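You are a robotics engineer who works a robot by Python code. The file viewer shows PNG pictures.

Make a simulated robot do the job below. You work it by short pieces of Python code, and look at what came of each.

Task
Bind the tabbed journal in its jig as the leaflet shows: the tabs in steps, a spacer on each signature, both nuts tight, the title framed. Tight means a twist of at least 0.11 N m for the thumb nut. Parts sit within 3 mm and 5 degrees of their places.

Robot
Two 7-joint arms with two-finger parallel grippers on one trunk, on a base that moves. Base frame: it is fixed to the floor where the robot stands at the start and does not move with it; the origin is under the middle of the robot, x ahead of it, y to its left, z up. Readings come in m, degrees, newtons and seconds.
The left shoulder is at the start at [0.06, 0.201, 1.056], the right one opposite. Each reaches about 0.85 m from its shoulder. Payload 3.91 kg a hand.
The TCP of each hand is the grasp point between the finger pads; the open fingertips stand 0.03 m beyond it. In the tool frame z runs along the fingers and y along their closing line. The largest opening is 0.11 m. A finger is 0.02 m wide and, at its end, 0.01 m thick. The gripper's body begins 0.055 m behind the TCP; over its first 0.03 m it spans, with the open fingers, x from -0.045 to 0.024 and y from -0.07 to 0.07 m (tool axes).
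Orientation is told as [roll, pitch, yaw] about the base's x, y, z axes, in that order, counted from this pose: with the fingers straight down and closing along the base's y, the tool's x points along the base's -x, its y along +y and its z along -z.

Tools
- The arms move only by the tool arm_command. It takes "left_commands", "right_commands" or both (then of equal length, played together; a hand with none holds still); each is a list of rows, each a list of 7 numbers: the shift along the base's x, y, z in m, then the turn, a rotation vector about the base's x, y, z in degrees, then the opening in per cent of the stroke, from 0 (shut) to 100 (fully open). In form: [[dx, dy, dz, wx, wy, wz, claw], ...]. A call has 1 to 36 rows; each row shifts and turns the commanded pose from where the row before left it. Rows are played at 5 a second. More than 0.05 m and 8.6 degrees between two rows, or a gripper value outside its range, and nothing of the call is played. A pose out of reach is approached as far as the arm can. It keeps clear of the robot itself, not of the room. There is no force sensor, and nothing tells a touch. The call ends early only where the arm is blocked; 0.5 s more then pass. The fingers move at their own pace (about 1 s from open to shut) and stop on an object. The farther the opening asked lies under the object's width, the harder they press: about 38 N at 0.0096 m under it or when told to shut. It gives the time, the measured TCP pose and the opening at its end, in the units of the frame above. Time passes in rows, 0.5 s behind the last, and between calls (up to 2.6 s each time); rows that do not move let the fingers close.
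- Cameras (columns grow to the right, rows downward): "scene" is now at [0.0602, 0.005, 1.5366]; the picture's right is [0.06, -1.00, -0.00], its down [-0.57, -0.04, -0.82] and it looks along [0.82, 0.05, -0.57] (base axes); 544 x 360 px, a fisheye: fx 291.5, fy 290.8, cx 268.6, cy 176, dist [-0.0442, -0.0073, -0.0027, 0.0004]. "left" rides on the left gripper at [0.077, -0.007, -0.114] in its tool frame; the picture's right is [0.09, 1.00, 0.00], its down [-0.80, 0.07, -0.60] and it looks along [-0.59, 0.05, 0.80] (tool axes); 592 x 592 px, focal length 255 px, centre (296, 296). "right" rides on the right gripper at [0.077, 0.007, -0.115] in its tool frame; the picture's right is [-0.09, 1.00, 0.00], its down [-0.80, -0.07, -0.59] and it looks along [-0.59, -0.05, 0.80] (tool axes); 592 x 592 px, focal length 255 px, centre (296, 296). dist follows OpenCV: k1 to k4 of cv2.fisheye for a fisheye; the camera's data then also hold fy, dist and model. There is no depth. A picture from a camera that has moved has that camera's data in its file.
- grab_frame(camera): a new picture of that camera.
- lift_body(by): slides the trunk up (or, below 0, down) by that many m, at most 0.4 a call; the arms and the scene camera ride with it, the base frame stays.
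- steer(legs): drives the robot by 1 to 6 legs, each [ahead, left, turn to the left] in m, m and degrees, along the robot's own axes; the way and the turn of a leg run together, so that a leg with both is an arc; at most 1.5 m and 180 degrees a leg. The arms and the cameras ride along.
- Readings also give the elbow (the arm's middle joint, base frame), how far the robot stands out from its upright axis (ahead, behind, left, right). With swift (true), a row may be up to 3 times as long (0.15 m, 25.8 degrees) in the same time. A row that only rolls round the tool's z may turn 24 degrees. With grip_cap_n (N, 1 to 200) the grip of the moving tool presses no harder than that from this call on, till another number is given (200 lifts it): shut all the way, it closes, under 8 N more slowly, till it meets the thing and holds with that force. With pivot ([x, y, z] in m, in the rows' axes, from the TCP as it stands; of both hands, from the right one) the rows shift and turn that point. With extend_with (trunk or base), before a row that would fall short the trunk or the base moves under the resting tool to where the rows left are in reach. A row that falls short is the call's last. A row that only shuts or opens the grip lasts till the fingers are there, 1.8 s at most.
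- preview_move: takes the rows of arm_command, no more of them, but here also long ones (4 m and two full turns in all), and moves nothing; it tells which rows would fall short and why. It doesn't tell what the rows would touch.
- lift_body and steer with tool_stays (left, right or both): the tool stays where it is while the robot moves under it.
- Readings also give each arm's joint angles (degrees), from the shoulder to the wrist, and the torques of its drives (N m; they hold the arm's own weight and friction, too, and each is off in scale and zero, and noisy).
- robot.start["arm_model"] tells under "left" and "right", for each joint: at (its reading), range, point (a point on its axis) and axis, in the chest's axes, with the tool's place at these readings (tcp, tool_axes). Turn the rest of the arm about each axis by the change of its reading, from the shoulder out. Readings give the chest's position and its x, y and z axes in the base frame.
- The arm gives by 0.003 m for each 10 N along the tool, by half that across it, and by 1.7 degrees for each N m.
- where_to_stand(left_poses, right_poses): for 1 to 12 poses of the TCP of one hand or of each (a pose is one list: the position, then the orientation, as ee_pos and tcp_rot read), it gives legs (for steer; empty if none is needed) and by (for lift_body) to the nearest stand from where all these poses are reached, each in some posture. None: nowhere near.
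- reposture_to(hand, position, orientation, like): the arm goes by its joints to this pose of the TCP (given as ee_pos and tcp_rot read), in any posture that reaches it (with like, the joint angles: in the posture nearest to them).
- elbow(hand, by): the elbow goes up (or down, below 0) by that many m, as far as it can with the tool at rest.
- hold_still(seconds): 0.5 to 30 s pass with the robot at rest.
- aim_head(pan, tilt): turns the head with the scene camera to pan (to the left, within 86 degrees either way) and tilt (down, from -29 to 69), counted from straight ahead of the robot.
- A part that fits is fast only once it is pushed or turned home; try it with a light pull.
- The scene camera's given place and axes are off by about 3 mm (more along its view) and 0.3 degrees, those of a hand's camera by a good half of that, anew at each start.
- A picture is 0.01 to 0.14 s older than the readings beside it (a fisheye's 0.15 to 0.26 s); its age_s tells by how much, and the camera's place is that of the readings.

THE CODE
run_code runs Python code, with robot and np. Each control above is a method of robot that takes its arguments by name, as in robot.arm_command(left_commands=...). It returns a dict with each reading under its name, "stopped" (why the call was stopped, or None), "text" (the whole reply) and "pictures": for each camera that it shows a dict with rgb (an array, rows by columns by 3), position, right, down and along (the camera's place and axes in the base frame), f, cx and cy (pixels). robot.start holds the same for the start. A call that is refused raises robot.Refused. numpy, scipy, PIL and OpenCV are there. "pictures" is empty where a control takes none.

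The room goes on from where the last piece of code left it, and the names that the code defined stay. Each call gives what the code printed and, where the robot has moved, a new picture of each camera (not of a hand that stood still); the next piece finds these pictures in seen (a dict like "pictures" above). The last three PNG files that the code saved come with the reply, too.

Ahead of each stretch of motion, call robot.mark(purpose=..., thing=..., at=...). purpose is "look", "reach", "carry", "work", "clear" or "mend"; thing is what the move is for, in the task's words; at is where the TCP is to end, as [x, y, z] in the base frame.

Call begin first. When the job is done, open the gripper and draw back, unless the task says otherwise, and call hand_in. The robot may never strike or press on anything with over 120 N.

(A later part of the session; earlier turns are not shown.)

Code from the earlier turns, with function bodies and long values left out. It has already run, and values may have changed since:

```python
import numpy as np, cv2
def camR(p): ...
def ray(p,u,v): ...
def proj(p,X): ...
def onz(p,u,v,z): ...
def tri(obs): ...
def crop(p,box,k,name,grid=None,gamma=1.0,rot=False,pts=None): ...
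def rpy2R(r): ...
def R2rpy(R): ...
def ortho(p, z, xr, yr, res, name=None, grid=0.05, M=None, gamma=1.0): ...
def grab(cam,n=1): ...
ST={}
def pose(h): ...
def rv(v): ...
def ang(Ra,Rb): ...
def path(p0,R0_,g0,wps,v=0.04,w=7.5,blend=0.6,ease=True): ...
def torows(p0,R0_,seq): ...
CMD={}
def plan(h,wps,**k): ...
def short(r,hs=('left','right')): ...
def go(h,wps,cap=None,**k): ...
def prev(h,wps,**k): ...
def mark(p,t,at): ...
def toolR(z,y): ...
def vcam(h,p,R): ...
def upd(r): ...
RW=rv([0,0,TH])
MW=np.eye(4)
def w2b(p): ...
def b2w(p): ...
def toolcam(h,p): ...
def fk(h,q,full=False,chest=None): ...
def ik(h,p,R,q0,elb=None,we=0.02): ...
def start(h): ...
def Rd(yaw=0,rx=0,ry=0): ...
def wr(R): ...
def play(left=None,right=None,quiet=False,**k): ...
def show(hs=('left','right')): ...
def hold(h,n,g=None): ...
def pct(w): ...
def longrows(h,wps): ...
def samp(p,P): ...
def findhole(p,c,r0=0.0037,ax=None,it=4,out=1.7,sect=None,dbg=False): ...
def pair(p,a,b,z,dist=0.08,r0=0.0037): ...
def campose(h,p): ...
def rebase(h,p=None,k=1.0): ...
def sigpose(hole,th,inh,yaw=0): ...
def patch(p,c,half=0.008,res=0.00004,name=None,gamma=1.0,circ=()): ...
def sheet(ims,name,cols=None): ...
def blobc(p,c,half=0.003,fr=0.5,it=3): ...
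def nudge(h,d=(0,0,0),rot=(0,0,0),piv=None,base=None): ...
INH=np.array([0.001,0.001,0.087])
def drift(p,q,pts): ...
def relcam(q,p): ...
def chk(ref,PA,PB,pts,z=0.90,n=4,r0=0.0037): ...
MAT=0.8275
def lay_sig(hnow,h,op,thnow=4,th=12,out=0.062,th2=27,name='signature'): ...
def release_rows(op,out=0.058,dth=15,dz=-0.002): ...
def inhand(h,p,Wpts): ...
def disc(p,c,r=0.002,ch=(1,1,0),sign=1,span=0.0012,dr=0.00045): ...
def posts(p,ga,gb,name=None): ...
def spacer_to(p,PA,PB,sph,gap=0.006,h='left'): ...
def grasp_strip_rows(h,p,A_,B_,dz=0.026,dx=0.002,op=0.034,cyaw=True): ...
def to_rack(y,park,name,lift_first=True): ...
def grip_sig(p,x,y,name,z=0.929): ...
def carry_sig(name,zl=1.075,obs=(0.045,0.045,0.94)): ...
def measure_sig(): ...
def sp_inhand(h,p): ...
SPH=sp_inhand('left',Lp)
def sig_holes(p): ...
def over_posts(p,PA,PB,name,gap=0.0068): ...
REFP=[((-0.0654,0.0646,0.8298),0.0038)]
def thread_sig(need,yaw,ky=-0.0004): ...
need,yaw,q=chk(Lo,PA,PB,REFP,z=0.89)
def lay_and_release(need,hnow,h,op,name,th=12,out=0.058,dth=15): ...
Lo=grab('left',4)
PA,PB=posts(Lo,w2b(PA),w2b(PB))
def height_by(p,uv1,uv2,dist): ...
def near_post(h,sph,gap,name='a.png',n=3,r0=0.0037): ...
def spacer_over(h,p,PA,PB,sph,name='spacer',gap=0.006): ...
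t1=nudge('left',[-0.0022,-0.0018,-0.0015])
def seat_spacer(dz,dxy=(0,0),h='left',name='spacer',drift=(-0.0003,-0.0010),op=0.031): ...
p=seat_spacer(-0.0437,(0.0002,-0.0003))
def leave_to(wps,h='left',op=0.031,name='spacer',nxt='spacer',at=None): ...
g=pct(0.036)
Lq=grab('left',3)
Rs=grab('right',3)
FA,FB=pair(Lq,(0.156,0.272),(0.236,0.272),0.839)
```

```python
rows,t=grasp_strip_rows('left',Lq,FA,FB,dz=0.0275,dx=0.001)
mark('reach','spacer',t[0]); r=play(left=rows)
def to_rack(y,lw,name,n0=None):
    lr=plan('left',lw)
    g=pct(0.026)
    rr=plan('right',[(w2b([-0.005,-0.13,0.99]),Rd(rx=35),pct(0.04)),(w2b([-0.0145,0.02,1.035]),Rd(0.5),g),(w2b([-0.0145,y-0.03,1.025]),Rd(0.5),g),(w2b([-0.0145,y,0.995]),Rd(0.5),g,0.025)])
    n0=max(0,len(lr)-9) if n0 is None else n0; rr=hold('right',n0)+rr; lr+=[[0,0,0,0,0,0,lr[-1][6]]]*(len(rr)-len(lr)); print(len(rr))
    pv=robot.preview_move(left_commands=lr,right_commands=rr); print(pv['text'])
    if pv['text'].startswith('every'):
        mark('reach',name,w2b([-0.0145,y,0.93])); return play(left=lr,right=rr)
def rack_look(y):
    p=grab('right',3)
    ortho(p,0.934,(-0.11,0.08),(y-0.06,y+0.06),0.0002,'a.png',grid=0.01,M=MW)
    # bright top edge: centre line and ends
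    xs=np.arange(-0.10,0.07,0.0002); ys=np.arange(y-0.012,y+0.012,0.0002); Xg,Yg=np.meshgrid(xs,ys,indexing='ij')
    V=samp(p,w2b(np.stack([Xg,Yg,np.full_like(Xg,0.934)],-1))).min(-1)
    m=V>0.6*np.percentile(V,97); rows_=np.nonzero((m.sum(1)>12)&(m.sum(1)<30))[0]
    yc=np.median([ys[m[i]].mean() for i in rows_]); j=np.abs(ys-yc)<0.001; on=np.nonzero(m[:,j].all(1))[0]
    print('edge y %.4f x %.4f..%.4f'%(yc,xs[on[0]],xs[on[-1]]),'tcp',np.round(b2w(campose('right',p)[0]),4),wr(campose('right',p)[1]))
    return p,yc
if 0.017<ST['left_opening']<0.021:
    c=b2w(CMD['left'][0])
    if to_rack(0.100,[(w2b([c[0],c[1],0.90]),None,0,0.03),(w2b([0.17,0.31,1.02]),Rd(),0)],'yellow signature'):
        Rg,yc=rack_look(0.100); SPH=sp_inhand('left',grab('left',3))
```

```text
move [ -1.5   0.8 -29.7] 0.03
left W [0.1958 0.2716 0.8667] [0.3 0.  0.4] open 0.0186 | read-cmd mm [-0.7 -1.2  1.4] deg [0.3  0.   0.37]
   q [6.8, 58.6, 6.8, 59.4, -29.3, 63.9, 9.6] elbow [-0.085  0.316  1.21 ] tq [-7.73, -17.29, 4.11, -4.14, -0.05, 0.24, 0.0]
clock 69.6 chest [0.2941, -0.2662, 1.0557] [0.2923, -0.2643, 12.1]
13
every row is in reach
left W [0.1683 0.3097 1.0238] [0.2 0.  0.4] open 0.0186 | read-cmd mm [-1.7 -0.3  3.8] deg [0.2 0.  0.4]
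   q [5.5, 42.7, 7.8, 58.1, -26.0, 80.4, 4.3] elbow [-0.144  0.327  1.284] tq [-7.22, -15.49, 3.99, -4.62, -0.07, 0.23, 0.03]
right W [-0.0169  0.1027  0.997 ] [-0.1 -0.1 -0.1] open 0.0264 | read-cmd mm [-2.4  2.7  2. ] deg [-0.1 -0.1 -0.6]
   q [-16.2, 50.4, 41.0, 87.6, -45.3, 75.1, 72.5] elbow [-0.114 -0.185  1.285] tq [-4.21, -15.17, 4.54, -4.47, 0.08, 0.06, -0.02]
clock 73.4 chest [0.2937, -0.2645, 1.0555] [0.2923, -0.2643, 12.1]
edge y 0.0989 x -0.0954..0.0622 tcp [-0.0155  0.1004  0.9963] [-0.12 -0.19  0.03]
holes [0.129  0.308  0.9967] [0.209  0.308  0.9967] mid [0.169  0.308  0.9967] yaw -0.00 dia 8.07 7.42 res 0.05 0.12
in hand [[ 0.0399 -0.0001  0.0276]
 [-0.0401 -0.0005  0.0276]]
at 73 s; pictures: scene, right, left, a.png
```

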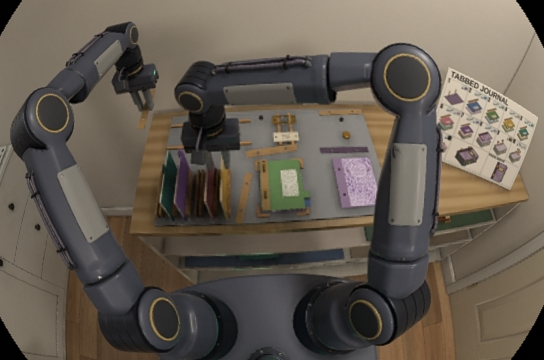

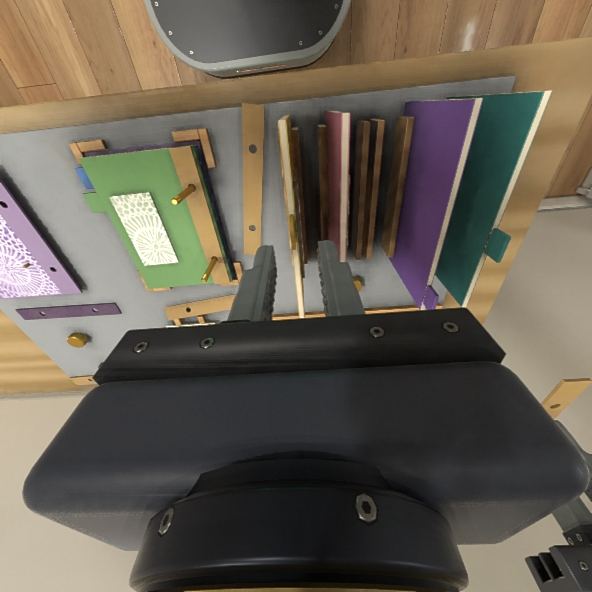

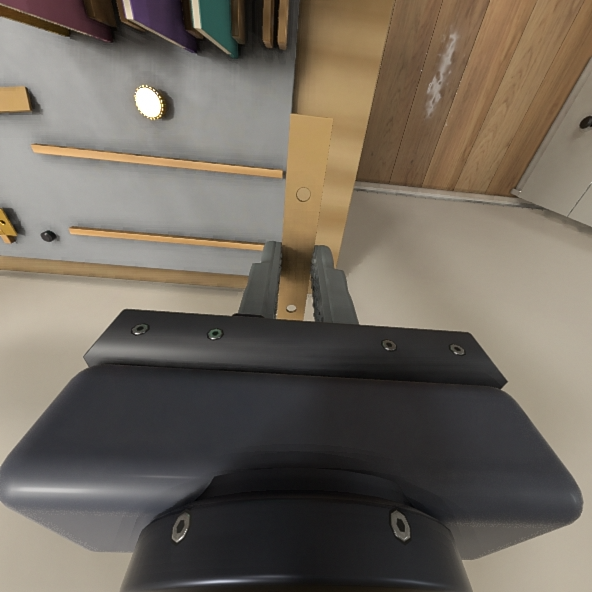

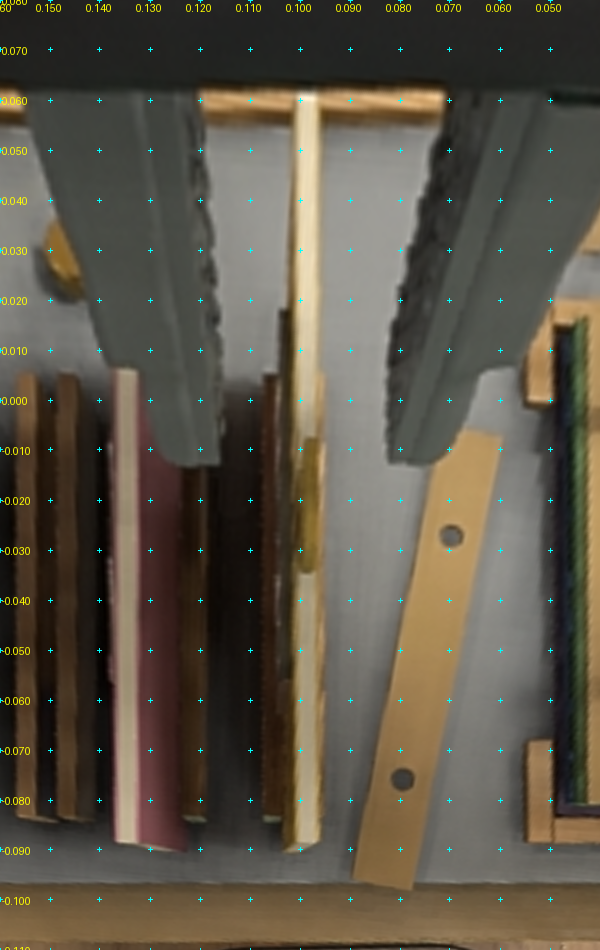

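```python
def sig_stage(Rg,yc,name,x=-0.0138,zl=1.075):
    global Lo,PA,PB,need,yaw
    if not grip_sig(Rg,x,yc,name): print('bad grip'); return
    if not carry_sig(name,zl): return
    Lo,PA,PB=measure_sig()
    crop(Lo,(130,40,330,300),3,'b.png',grid=10)
    over_posts(Lo,PA,PB,name)
    need,yaw,q=chk(Lo,PA,PB,REFP)
sig_stage(Rg,0.0987,'yellow signature')
```

```text
right W [-0.0144  0.1007  0.9278] [0.2 0.1 0. ] open 0.0073 | read-cmd mm [-1.2  0.9  0.1] deg [ 0.2  0.1 -0.5]
   q [-14.6, 56.1, 37.5, 91.7, -50.4, 66.5, 75.2] elbow [-0.09  -0.177  1.255] tq [-3.92, -16.07, 4.55, -3.56, 0.02, 0.13, -0.03]
clock 75.3 chest [0.2937, -0.2643, 1.0551] [0.2923, -0.2643, 12.1]
23 every row is in reach
left W [0.0444 0.0439 0.9377] [ 0.1  0.  -0. ] open 0.0186 | read-cmd mm [-0.6 -1.1 -2.3] deg [ 0.1 -0.  -0. ]
   q [-19.3, 44.4, 10.2, 91.3, -29.6, 58.2, 44.9] elbow [-0.143  0.233  1.312] tq [-5.94, -13.73, 4.45, -3.77, -0.02, 0.31, 0.0]
right W [-1.000e-04 -1.053e-01  9.110e-01] [85.9 -0.1 -0.3] open 0.0072 | read-cmd mm [-1.1  4.5  0.9] deg [-0.1  0.2 -0.3]
   q [72.2, 85.8, 71.8, 103.9, -17.0, 53.4, -6.5] elbow [-0.252 -0.494  0.97 ] tq [-2.93, -12.97, 6.39, 2.55, 1.09, 0.13, 0.0]
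clock 81.1 chest [0.2934, -0.2661, 1.0556] [0.2923, -0.2643, 12.1]
posts [-3.900e-02  2.000e-04  8.928e-01] [ 4.100e-02 -1.000e-04  8.928e-01] mid [0.001  0.     0.8928] yaw -0.19 score 17.1 12.8
holes [-0.0392 -0.0212  0.9037] [ 0.0408 -0.0218  0.9037] mid [ 8.000e-04 -2.150e-02  9.037e-01] yaw -0.46 dia 7.54 7.26 res 0.03 0.06
move [ 0.2 21.8 -4.1] 0.26
right W [-9.00e-04 -8.53e-02  9.07e-01] [85.9  0.2  0.3] open 0.0072 | read-cmd mm [-2.5  2.8  1. ] deg [-0.1   0.5   0.04]
   q [70.0, 87.8, 71.1, 104.3, -18.9, 50.9, -5.6] elbow [-0.24  -0.487  0.96 ] tq [-2.84, -12.51, 6.59, 2.21, 1.0, 0.2, 0.03]
clock 82.2 chest [0.2946, -0.2649, 1.0566] [0.2923, -0.2643, 12.1]
drift mm [[0.06 0.03 0.  ]]
holes [-0.039  -0.      0.8992] [4.100e-02 1.000e-04 8.992e-01] mid [0.001  0.     0.8992] yaw 0.05 dia 7.47 7.19 res 0.03 0.09
need mm [ 0.08  0.03 -6.33] yaw -0.25
at 82 s; pictures: scene, right, left, b.png, a.png
```

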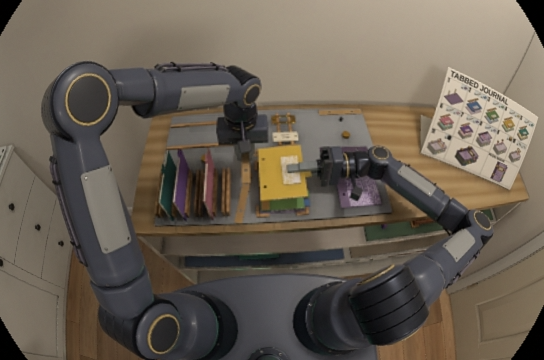

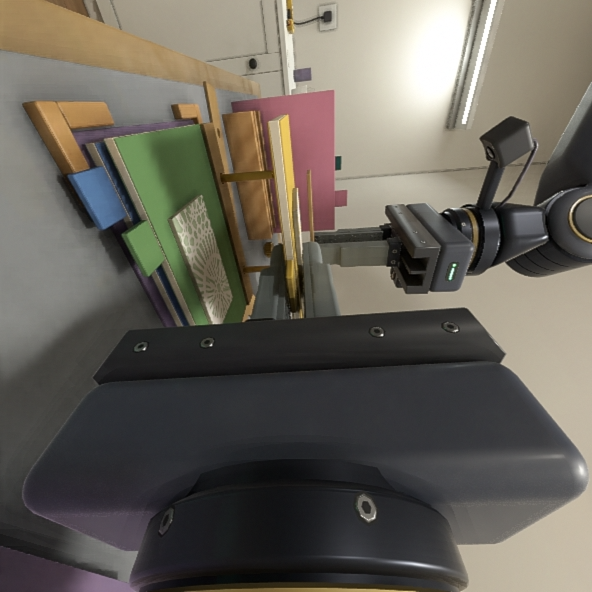

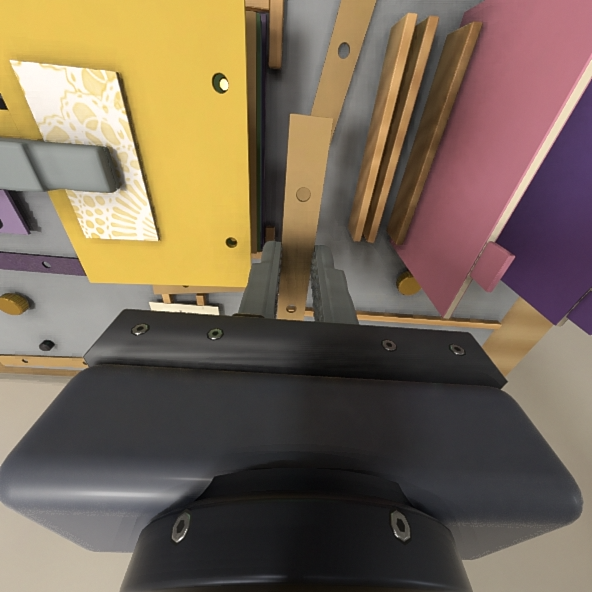

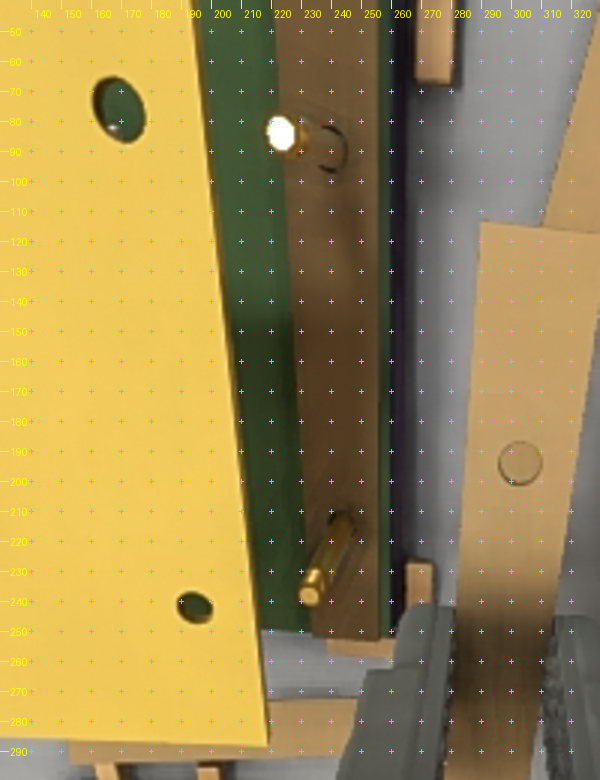

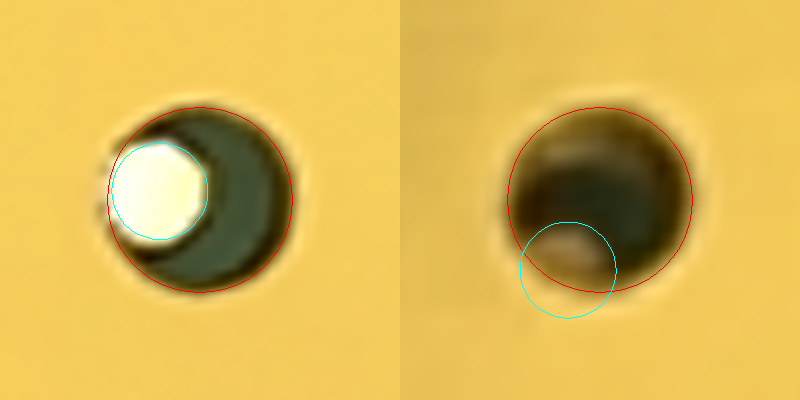

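```python
def finish_sig(name,h,op,out=0.058,th=12,dth=15):
    global need,yaw,Lo,PA,PB
    thread_sig(need,yaw,ky=0.0)
    need,yaw,q=chk(Lo,PA,PB,REFP,z=0.89)
    if not(0.002<need[2]<0.006 and np.hypot(*need[:2])<0.0015): print('not through?'); return False
    lay_and_release(need,PA[2]-need[2]-MAT,h,op,name,th=th,out=out,dth=dth)
    Lo=grab('left',4); Rs=grab('right',3)
    PA,PB=posts(Lo,w2b(PA),w2b(PB))
    crop(Rs,(180,80,400,320),3,'a.png',grid=20); crop(Lo,(30,0,380,330),2.5,'b.png',grid=20)
    return True
finish_sig('yellow signature',0.044,0.040,out=0.066)
```

```text
right W [ 0.0012 -0.0865  0.8967] [86.2  0.   0.2] open 0.0072 | read-cmd mm [-0.2  1.2  1.1] deg [0.2  0.3  0.11]
   q [69.9, 89.0, 70.2, 103.2, -19.2, 51.3, -6.8] elbow [-0.239 -0.481  0.955] tq [-2.58, -12.58, 5.81, 1.97, 0.69, 0.14, -0.02]
clock 83.2 chest [0.2945, -0.2649, 1.0565] [0.2923, -0.2643, 12.1]
drift mm [[ 0.17 -0.05  0.  ]]
holes [-3.810e-02  1.000e-04  8.896e-01] [4.190e-02 1.000e-04 8.896e-01] mid [1.900e-03 1.000e-04 8.896e-01] yaw 0.05 dia 7.65 7.44 res 0.03 0.09
need mm [-0.72 -0.14  3.25] yaw -0.25
right W [ 0.0012 -0.1625  0.9254] [63.2  0.3  0.2] open 0.0405 | read-cmd mm [0.5 2.7 2.2] deg [ 0.2   0.54 -0.  ]
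   q [71.7, 65.7, 72.2, 105.0, -22.1, 56.3, 2.8] elbow [-0.261 -0.502  1.088] tq [-3.28, -13.99, 6.35, -0.29, 0.99, 0.04, -0.05]
clock 87.2 chest [0.2933, -0.2659, 1.0555] [0.2923, -0.2643, 12.1]
posts [-3.900e-02  2.000e-04  8.921e-01] [4.100e-02 1.000e-04 8.921e-01] mid [1.000e-03 1.000e-04 8.921e-01] yaw -0.10 score 15.5 8.3
at 87 s; pictures: scene, right, a.png, b.png
```

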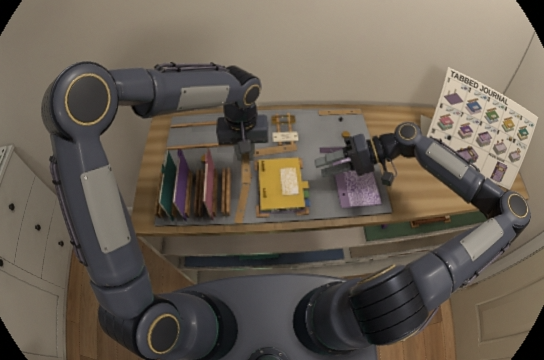

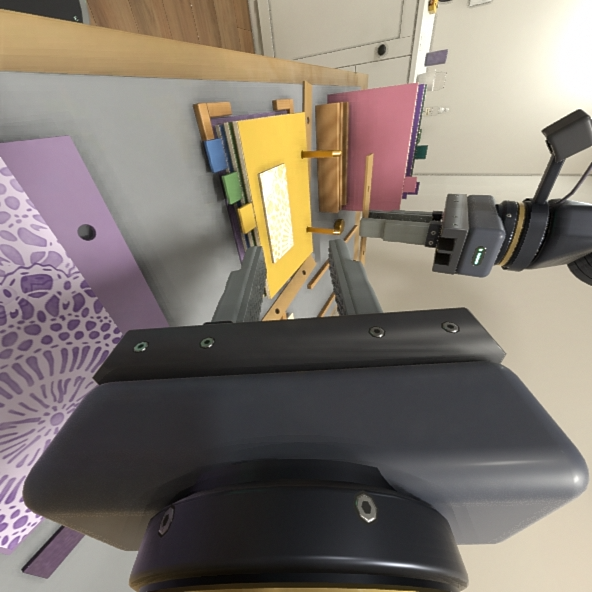

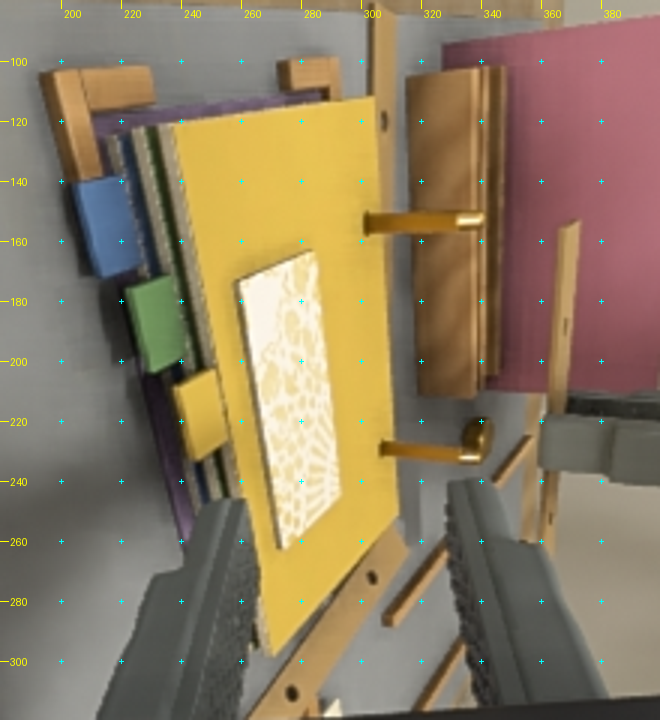

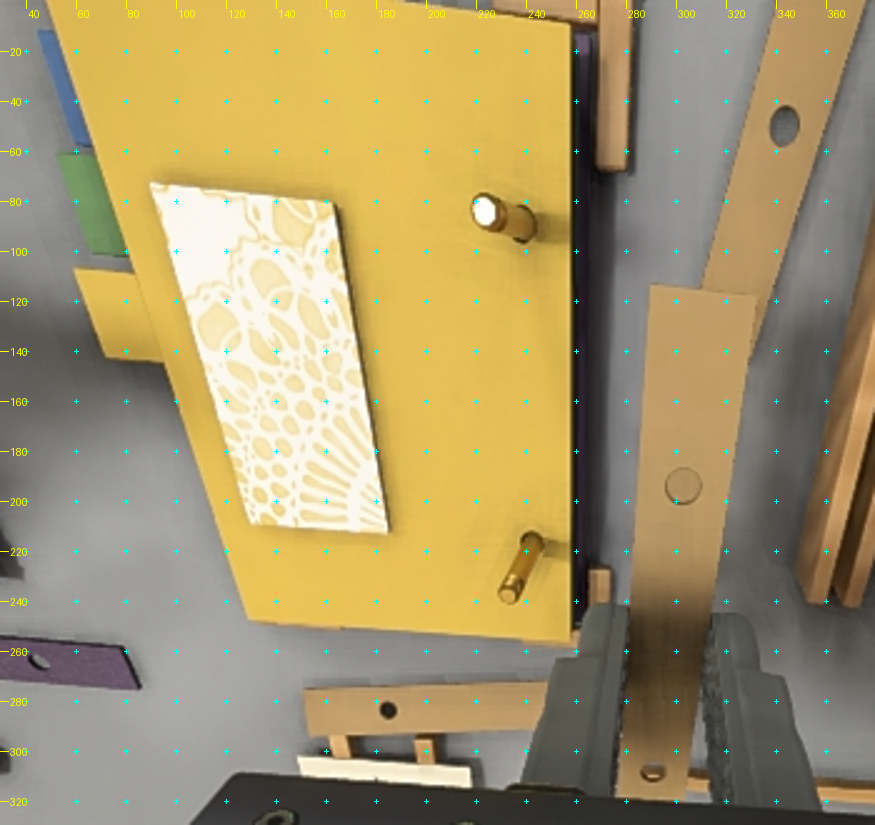

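```python
print('pocket z',height_by(Lo,(163.3,80.8),(185,213),0.08))
PA[2]=PB[2]=0.8928
spacer_over('left',Lo,PA+[-0.0005,-0.0007,0],PB+[-0.0005,-0.0007,0],SPH,gap=0.0055)
d,a,p=near_post('left',SPH,0.0055); print(b2w(campose('left',p)[0]))
```

```text
pocket z 0.8532927355769763
left W [ 2.500e-03 -2.000e-04  9.283e-01] [0.1 0.2 0.5] open 0.0186 | read-cmd mm [ 1.2 -1.7  0.7] deg [0.1  0.2  0.12]
   q [-25.6, 45.5, 10.5, 96.0, -29.9, 54.8, 54.1] elbow [-0.148  0.205  1.315] tq [-5.76, -12.83, 4.21, -3.33, -0.09, 0.14, 0.04]
clock 88.8 chest [0.2933, -0.2661, 1.0555] [0.2923, -0.2643, 12.1]
hole [-0.0386 -0.0014  0.9012] post-hole mm [ 2.8  -0.23 -5.5 ] score 7.3 rot [0.03 0.2  0.49]
[ 0.00147987 -0.00104246  0.92863084]
at 89 s; pictures: scene, left, a.png
```

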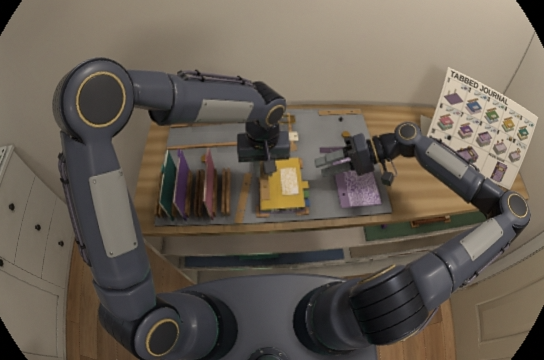

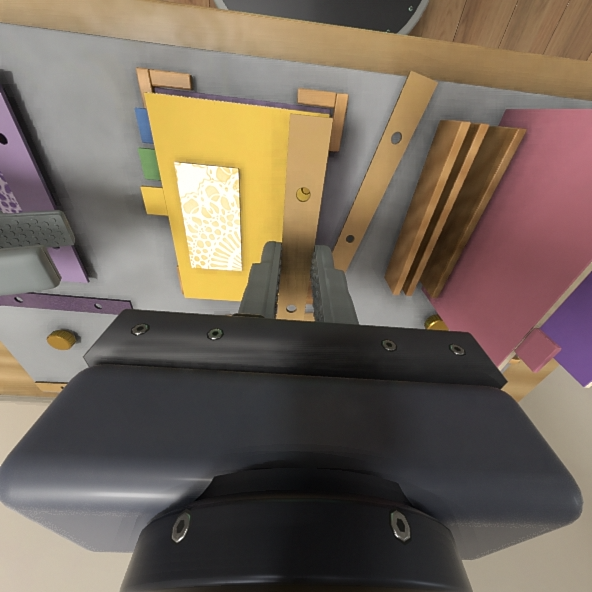

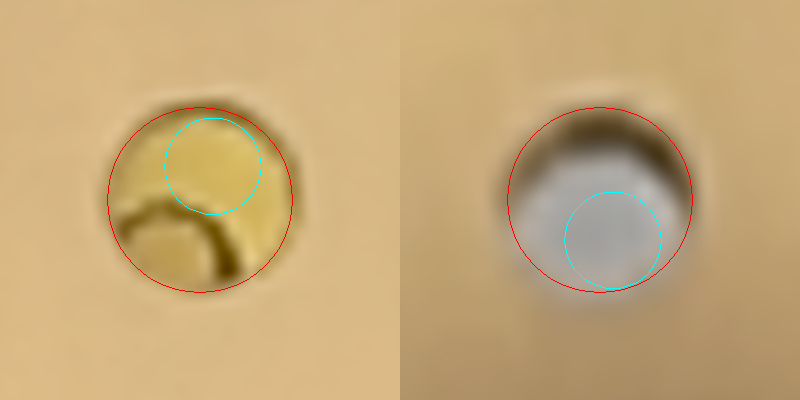

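```python
def ring(p,hole,gap,r=0.0026,rh=0.0033,span=0.003):
    C=p['position']; t=np.linspace(0,2*np.pi,48,endpoint=False); D=np.cos(t)[:,None]*RW[:,0]+np.sin(t)[:,None]*RW[:,1]
    g=np.arange(-span,span+1e-9,0.0001); Xg,Yg=np.meshgrid(g,g,indexing='ij')
    Cc=hole-[0,0,gap+0.0005]+Xg[...,None]*RW[:,0]+Yg[...,None]*RW[:,1]
    f=lambda rr: Cc[:,:,None,:]+D*rr
    v=[samp(p,f(rr))@np.array([1,1,0.]) for rr in (r-0.0009,r,r+0.0009)]
    Q=f(r); Q=C+(Q-C)*((hole[2]-C[2])/(Q[...,2:3]-C[2])); m=np.linalg.norm((Q-hole)[...,:2],axis=-1)<rh
    s=(np.minimum(v[0],v[2]+20)-v[1]); s=(np.clip(s,-30,60)*m).sum(-1)/(m.sum(-1)+12)
    w=np.maximum(s-0.9*s.max(),0); return np.array([(Xg*w).sum(),(Yg*w).sum()])/w.sum(),s.max()
def near_post(h,sph,gap=None,name='a.png',n=3,r0=0.0037,zpost=0.8931):
    p=grab(h,n); tp,tR=campose(h,p); a,b=[b2w(tp+tR@x) for x in sph]
    a,b=pair(p,a[:2],b[:2],a[2],r0=r0); sph[:]=inhand(h,p,[a,b])
    gap=a[2]-zpost if gap is None else gap
    d,sc=ring(p,w2b(a),gap,rh=r0-0.0004); d=np.array([d[0],d[1],-gap])
    print('post-hole mm',np.round(d*1000,2),'score %.1f'%sc,'tcp',np.round(b2w(tp),4),wr(tR),'in hand',np.round(sph,4).tolist())
    sheet([patch(p,w2b(x),circ=[(w2b(x),r0,'red'),(w2b(x+d),0.002,'cyan')],gamma=0.8) for x in (a,b)],name,2)
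    return d,a,b,p
d,a,b,p=near_post('left',SPH)
R7=grab('right',3); crop(R7,(290,100,390,320),4,'b.png',grid=10)
```

```text
holes [-0.0382 -0.0015  0.9003] [ 0.0418 -0.0011  0.9003] mid [ 0.0018 -0.0013  0.9003] yaw 0.33 dia 7.94 7.52 res 0.06 0.10
post-hole mm [-1.22  1.95 -7.23] score 36.8 tcp [ 0.0015 -0.001   0.9286] [0.03 0.2  0.49] in hand [[0.0396, -0.0002, 0.0284], [-0.0404, -0.0004, 0.0282]]
at 89 s; pictures: a.png, b.png
```

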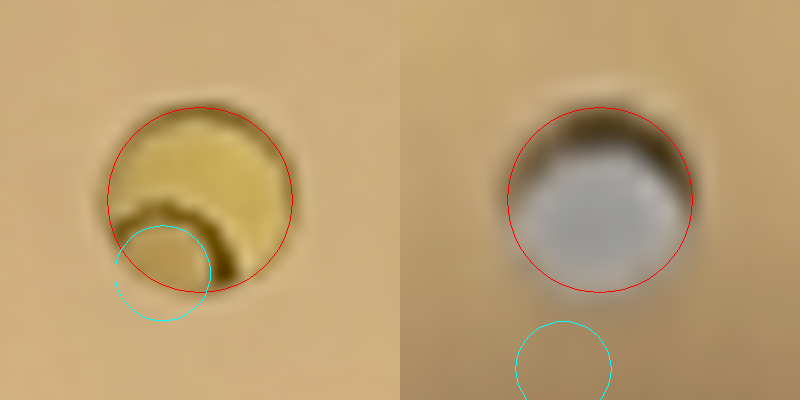

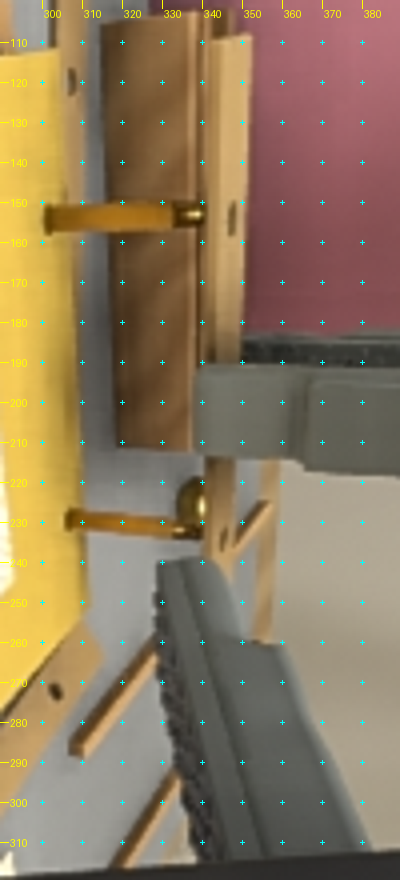

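```python
def trim(h,d,a,b,sph,dz,pyaw=-0.15,k=0.9):
    yaw=pyaw-np.degrees(np.arctan2((b-a)[1],(b-a)[0]))
    t1=nudge(h,[d[0]*k,d[1]*k,dz],[0,0,yaw*0.8],sph[0])
    return play(**{h:torows(*CMD[h],[(*t1,0)])},quiet=True)
trim('left',d,a,b,SPH,-0.0025,k=0.8)
d,a,b,p=near_post('left',SPH)
```

```text
holes [-0.039   0.      0.8976] [ 4.100e-02 -3.000e-04  8.976e-01] mid [ 1.000e-03 -1.000e-04  8.976e-01] yaw -0.22 dia 7.50 7.69 res 0.09 0.09
post-hole mm [-0.12 -0.07 -4.49] score 43.6 tcp [4.000e-04 1.000e-04 9.263e-01] [ 0.12  0.22 -0.08] in hand [[0.0393, -0.0002, 0.0289], [-0.0407, -0.0004, 0.0286]]
at 90 s; pictures: scene, a.png
```

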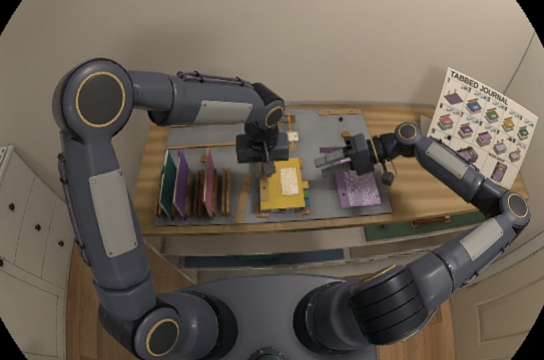

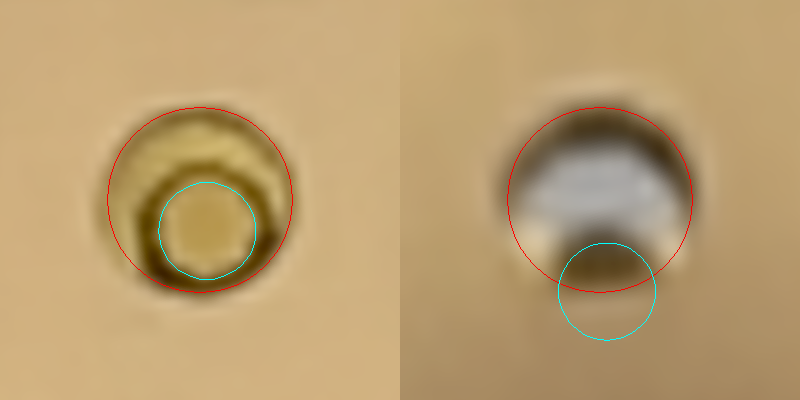

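```python
p=seat_spacer(-0.0427,(-0.0001,-0.0003),drift=(0,-0.0003))
crop(p,(250,160,350,330),3,'a.png',grid=10)
ok=abs(b2w(campose('left',p)[0])[2]-0.8836)<0.003
if ok:
    c=b2w(CMD['left'][0]); mark('clear','spacer',w2b([c[0],c[1],0.915]))
    play(left=hold('left',1,pct(0.030)),quiet=True)
    mark('reach','spacer',w2b([-0.025,0.0565,0.86]))
    r=go('left',[(w2b([c[0],c[1],0.91]),None,pct(0.030),0.025),(w2b([-0.004,0.025,0.915]),Rd(-5),pct(0.030)),(w2b([-0.025,0.0565,0.905]),Rd(-11.4),pct(0.030)),(w2b([-0.025,0.0565,0.892]),Rd(-11.4),pct(0.030),0.012)],v=0.025)
    Lq=grab('left',3)
    AA,AB=pair(Lq,(-0.0654,0.0646),(0.013,0.0488),0.8298)
    print(b2w(campose('left',Lq)[0]),wr(campose('left',Lq)[1]))
    ortho(Lq,0.857,(-0.11,0.06),(-0.03,0.15),0.00025,'b.png',grid=0.01,M=MW)
```

```text
left W [7.000e-04 1.500e-03 8.841e-01] [ 0.2 -0.1 -0. ] open 0.0186 | read-cmd mm [ 0.4 -0.7  1.7] deg [ 0.2  -0.1   0.01]
   q [-25.3, 50.0, 8.2, 97.8, -32.4, 48.1, 55.3] elbow [-0.131  0.193  1.297] tq [-5.68, -12.9, 3.54, -2.55, -0.12, 0.21, 0.04]
clock 91.1 chest [0.2932, -0.2661, 1.0556] [0.2923, -0.2643, 12.1]
left W [-0.0248  0.0563  0.8944] [  0.2   0.  -11.1] open 0.0299 | read-cmd mm [ 0.2 -0.2  2.4] deg [ 0.2  -0.04  0.3 ]
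   q [-19.8, 41.8, 9.4, 108.4, -35.1, 45.5, 43.5] elbow [-0.154  0.239  1.32 ] tq [-5.11, -12.06, 4.0, -2.57, -0.1, 0.16, 0.04]
clock 93.9 chest [0.2931, -0.2659, 1.0555] [0.2923, -0.2643, 12.1]
holes [-0.0642  0.0633  0.8305] [0.0142 0.0473 0.8305] mid [-0.025   0.0553  0.8305] yaw -11.52 dia 7.65 7.47 res 0.06 0.07
[-0.0232751   0.05465075  0.89428585] [  0.14  -0.2  -11.2 ]
at 94 s; pictures: scene, left, a.png, b.png
```

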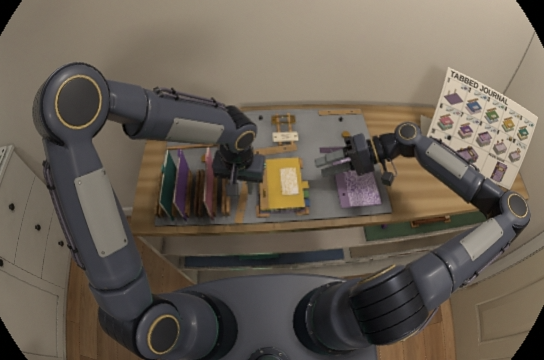

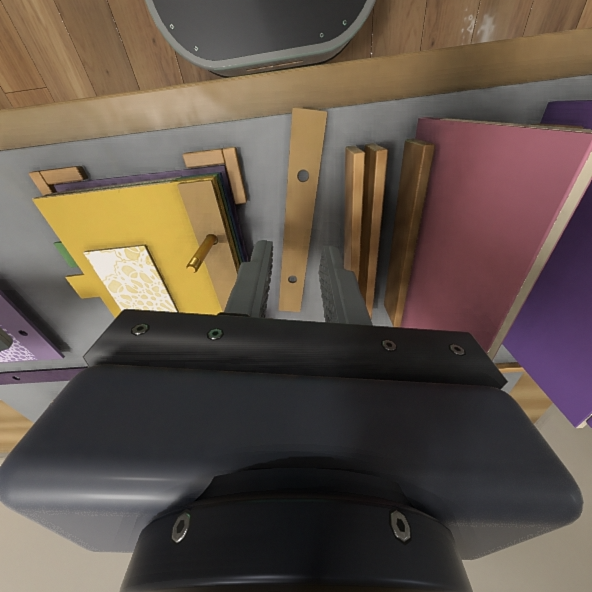

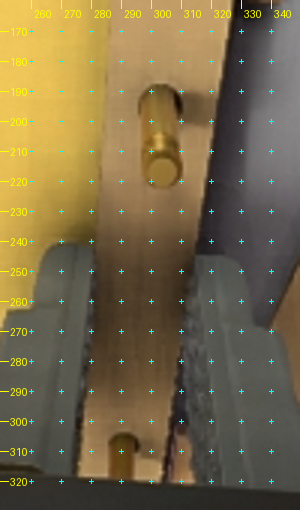

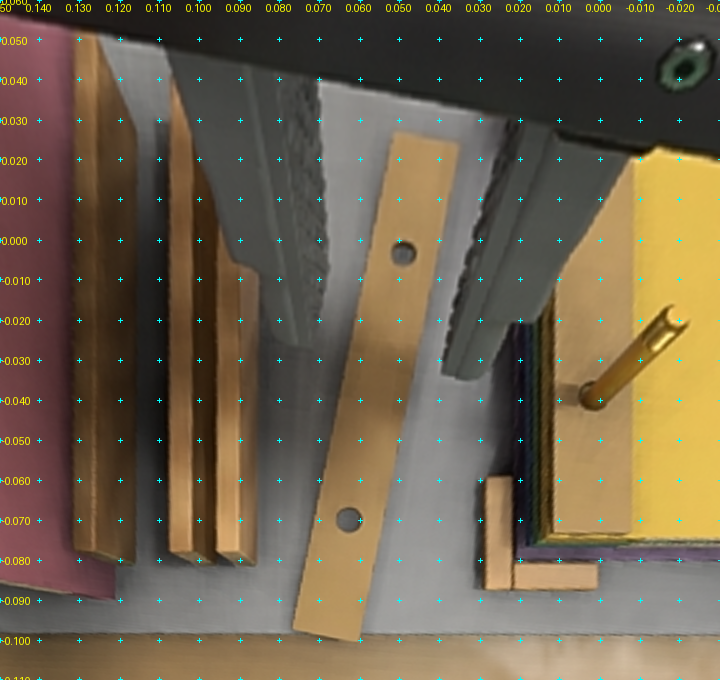

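```python
rows,t=grasp_strip_rows('left',Lq,AA,AB,dz=0.028,dx=0.001,op=0.029)
mark('reach','spacer',t[0]); r=play(left=rows)
p=grab('left',3); SPH=sp_inhand('left',p); print(b2w(campose('left',p)[0]))
```

```text
move [ -0.7   0.5 -35.8] -0.32
left W [-0.0261  0.0556  0.859 ] [  0.1   0.1 -11.8] open 0.0188 | read-cmd mm [-0.4 -1.4  2.8] deg [ 0.12  0.08 -0.08]
   q [-18.8, 46.6, 8.5, 109.0, -39.1, 40.6, 45.8] elbow [-0.135  0.227  1.305] tq [-4.03, -8.83, 2.59, -1.54, -0.28, 0.04, 0.0]
clock 95.7 chest [0.2935, -0.2657, 1.056] [0.2923, -0.2643, 12.1]
holes [-0.0645  0.0636  0.8317] [0.0138 0.0472 0.8317] mid [-0.0254  0.0554  0.8317] yaw -11.82 dia 7.75 7.37 res 0.04 0.05
in hand [[ 0.041  -0.0002  0.0276]
 [-0.039  -0.0002  0.0276]]
[-0.02432843  0.05542514  0.85932737]
at 96 s; pictures: scene, left
```

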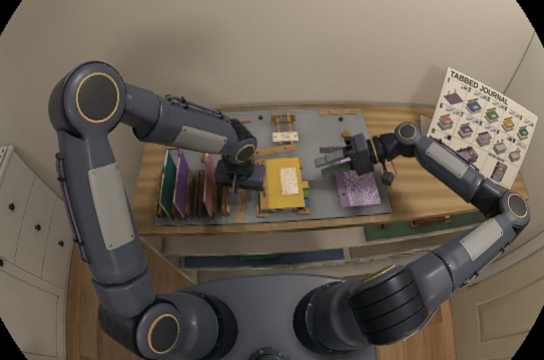

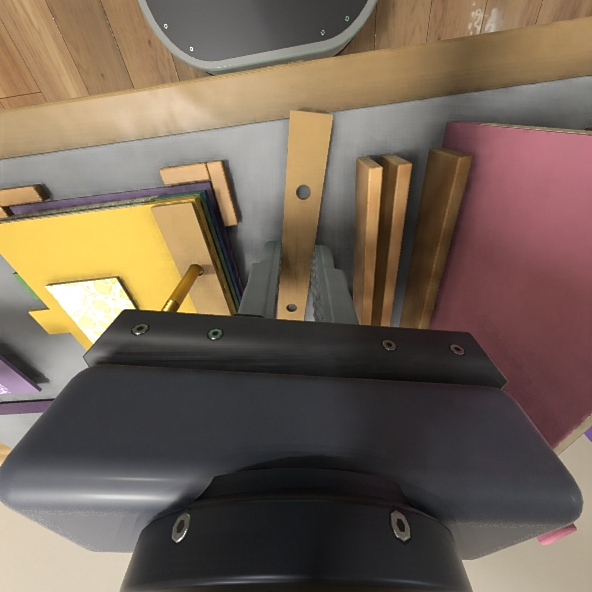

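```python
c=b2w(CMD['left'][0])
lw=[(w2b([c[0],c[1],0.90]),None,0,0.025),(w2b([c[0],c[1]+0.005,1.01]),Rd(-5),0),(w2b([0.0,0.15,1.03]),Rd(),0),(w2b([0.08,0.55,1.02]),Rd(),0)]
if to_rack(0.2445,lw,'teal signature',n0=9):
    Rg,yc=rack_look(0.2445); SPH=sp_inhand('left',grab('left',3))
```

```text
26
every row is in reach
left W [0.0805 0.5487 1.0205] [-0.1  0.2 -0.1] open 0.0188 | read-cmd mm [ 0.5 -1.3  0.5] deg [-0.1  0.2 -0.1]
   q [29.1, 36.6, 1.8, 53.4, -19.0, 80.8, -27.3] elbow [-0.197  0.407  1.278] tq [-5.59, -16.11, 3.24, -5.3, -0.02, 0.31, -0.03]
right W [-0.0133  0.2451  0.9963] [-0.1 -0.2 -0.1] open 0.0264 | read-cmd mm [1.2 0.6 1.3] deg [-0.1 -0.2 -0.6]
   q [-33.8, 69.5, 41.8, 57.8, -49.5, 85.2, 74.5] elbow [-0.102 -0.056  1.229] tq [-3.82, -19.86, 4.33, -3.86, 0.12, 0.05, -0.05]
clock 102.0 chest [0.2931, -0.2623, 1.0559] [0.2923, -0.2643, 12.1]
edge y 0.2444 x -0.0874..0.0656 tcp [-0.0121  0.2459  0.9972] [-0.06 -0.23 -0.01]
holes [0.0393 0.549  0.9935] [0.1193 0.5489 0.9935] mid [0.0793 0.549  0.9935] yaw -0.10 dia 7.59 7.52 res 0.02 0.09
in hand [[ 0.041  -0.0002  0.0278]
 [-0.039  -0.0002  0.0275]]
at 102 s; pictures: scene, right, left, a.png
```

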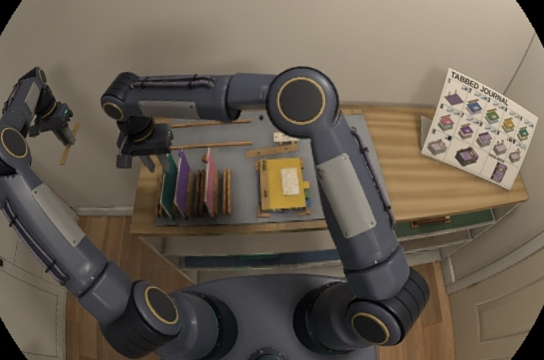

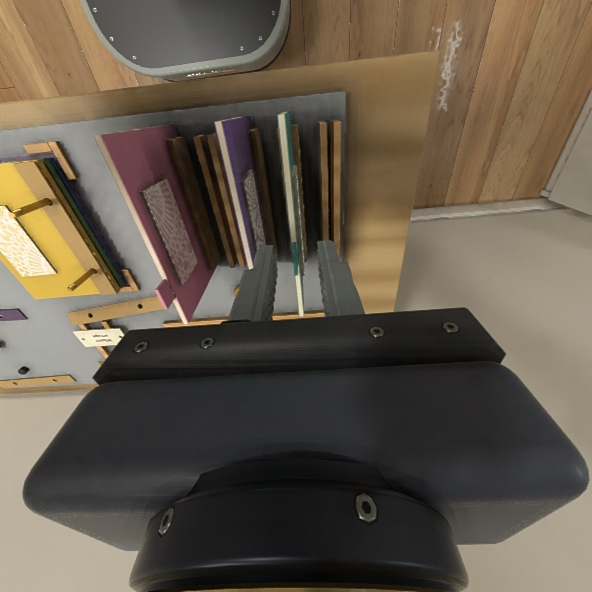

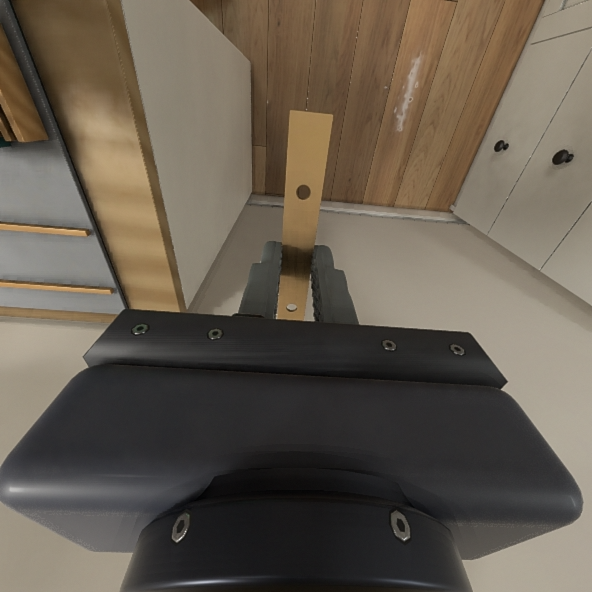

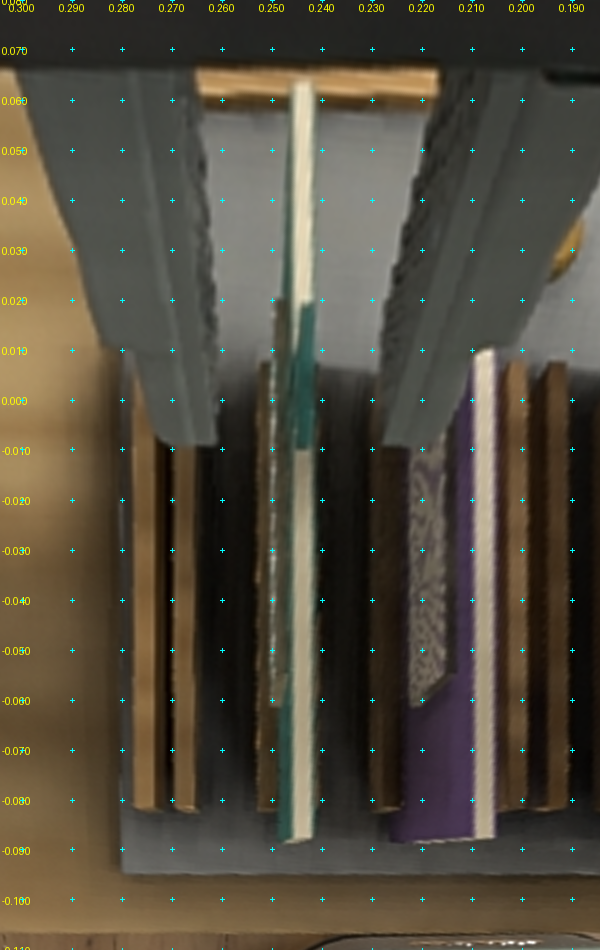

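```python
sig_stage(Rg,0.2442,'teal signature',x=-0.012)
```

```text
right W [-0.0143  0.2462  0.9268] [-0.1 -0.1  0. ] open 0.0072 | read-cmd mm [0.6 2.  0. ] deg [-0.1 -0.1 -0.5]
   q [-31.5, 74.1, 39.9, 62.5, -52.4, 77.4, 76.8] elbow [-0.085 -0.052  1.201] tq [-5.52, -18.98, 4.94, -4.24, 0.24, -0.28, -0.03]
clock 103.7 chest [0.2931, -0.2624, 1.0562] [0.2923, -0.2644, 12.1]
25 every row is in reach
left W [0.0421 0.0427 0.9431] [ 0.   0.2 -0.1] open 0.0188 | read-cmd mm [-2.9 -2.3  3.1] deg [ 0.   0.2 -0.1]
   q [-21.2, 43.8, 7.7, 91.2, -27.4, 58.0, 43.5] elbow [-0.149  0.223  1.317] tq [-5.58, -13.5, 4.24, -3.72, 0.01, 0.3, -0.04]
right W [ 0.0029 -0.108   0.9105] [86.1  0.1  0.2] open 0.0069 | read-cmd mm [1.9 1.8 0.4] deg [0.1 0.4 0.2]
   q [73.1, 91.0, 76.3, 102.8, -24.5, 56.5, -0.3] elbow [-0.255 -0.481  0.94 ] tq [-2.78, -13.27, 6.52, 2.83, 1.15, 0.03, 0.01]
clock 109.9 chest [0.293, -0.2661, 1.0568] [0.2923, -0.2643, 12.1]
posts [-0.0383  0.002   0.8946] [0.0417 0.0018 0.8946] mid [0.0017 0.0019 0.8946] yaw -0.16 score 16.6 12.9
holes [-0.0368 -0.0212  0.9049] [ 0.0432 -0.0208  0.9049] mid [ 0.0032 -0.021   0.9049] yaw 0.29 dia 7.57 7.36 res 0.02 0.05
move [-1.5 23.2 -3.5] -0.45
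right W [-9.000e-04 -8.490e-02  9.056e-01] [86.1  0.1 -0.3] open 0.0069 | read-cmd mm [ 0.3  1.8 -1. ] deg [0.1  0.4  0.15]
   q [71.7, 92.5, 75.1, 105.1, -26.5, 51.9, 0.9] elbow [-0.252 -0.479  0.932] tq [-3.19, -12.34, 6.32, 2.98, 1.07, -0.05, 0.02]
clock 110.9 chest [0.2943, -0.2656, 1.0541] [0.2923, -0.2643, 12.1]
drift mm [[0. 0. 0.]]
holes [-0.0395  0.0035  0.9004] [0.0405 0.0031 0.9004] mid [5.000e-04 3.300e-03 9.004e-01] yaw -0.24 dia 7.46 7.20 res 0.03 0.08
need mm [ 1.16 -1.4  -5.82] yaw 0.08
at 111 s; pictures: scene, right, left, b.png, a.png
```

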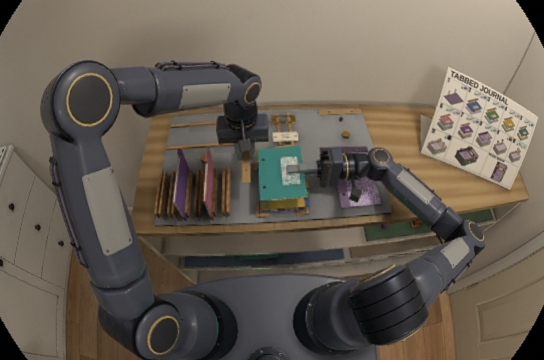

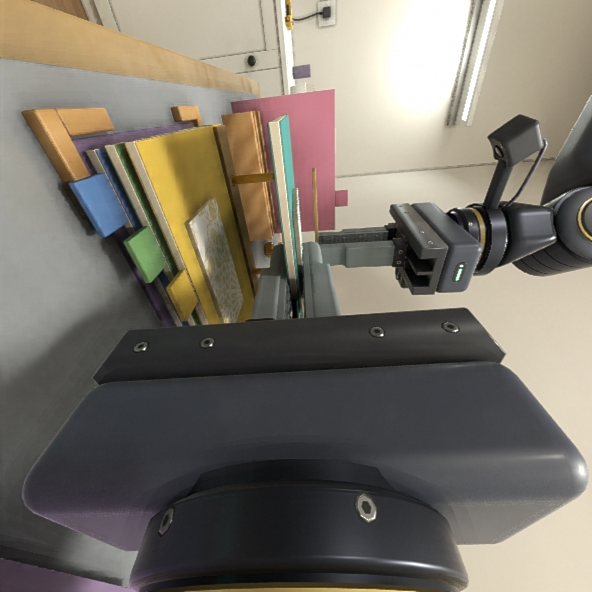

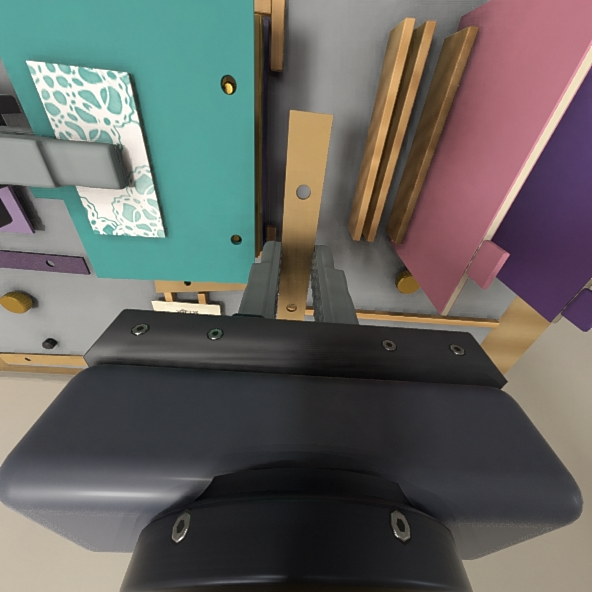

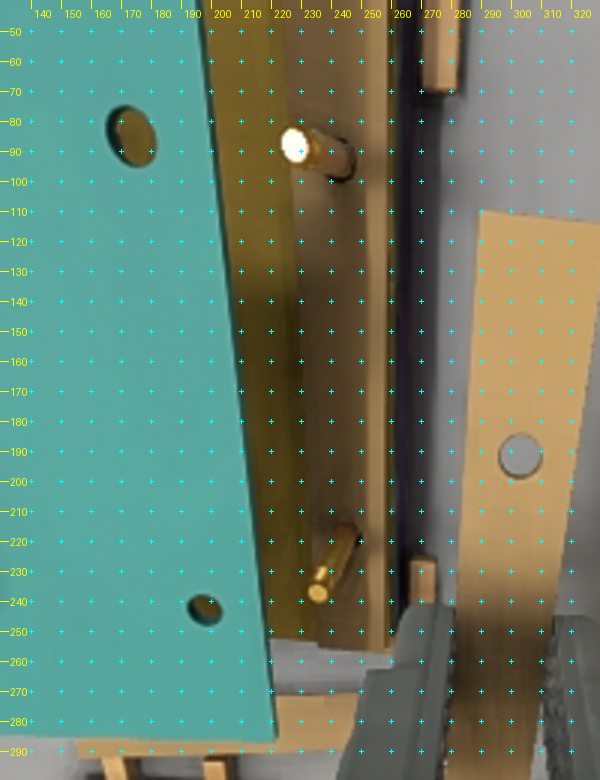

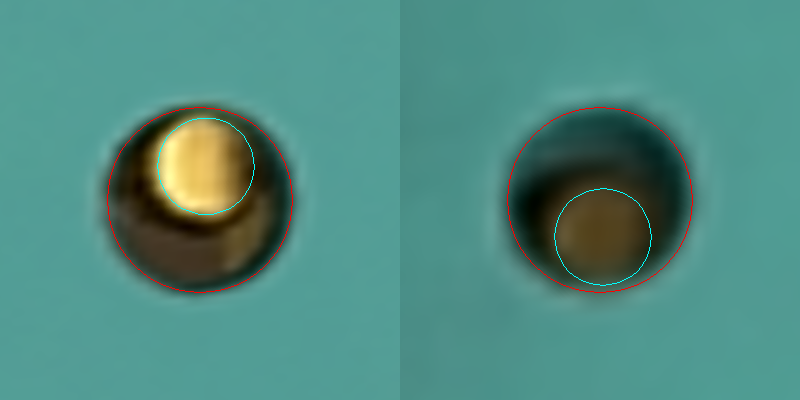

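```python
REFP=[]
def thread_sig(need,yaw,ky=0.0):
    d1=min(-0.0003,need[2]+0.0052)
    t1=nudge('right',[need[0]*0.9,need[1]+0.0003-ky,d1],[0,0,yaw*0.7],INH); dz=need[2]-0.004-d1
    t2=nudge('right',[0,0,dz*0.35],base=t1); t3=nudge('right',[0,0,dz],base=t1)
    return play(right=torows(*CMD['right'],[(*t1,0),(*t2,0),(*t3,0)]))
finish_sig('teal signature',0.050,0.038,out=0.066,th=11)
```

```text
right W [-0.0012 -0.0837  0.8986] [86.1  0.1 -0.3] open 0.0069 | read-cmd mm [-1.1  4.1  1.8] deg [0.1 0.4 0.1]
   q [71.9, 93.2, 74.5, 104.3, -26.7, 52.5, -0.1] elbow [-0.252 -0.474  0.926] tq [-3.38, -12.82, 6.25, 2.85, 1.13, 0.08, 0.01]
clock 111.9 chest [0.2943, -0.2656, 1.0541] [0.2923, -0.2643, 12.1]
holes [-0.0391  0.0019  0.8927] [0.0409 0.0017 0.8927] mid [0.0009 0.0018 0.8927] yaw -0.18 dia 7.46 7.44 res 0.05 0.08
need mm [0.82 0.08 1.93] yaw 0.02
not through?
at 112 s; pictures: scene, right, a.png
```

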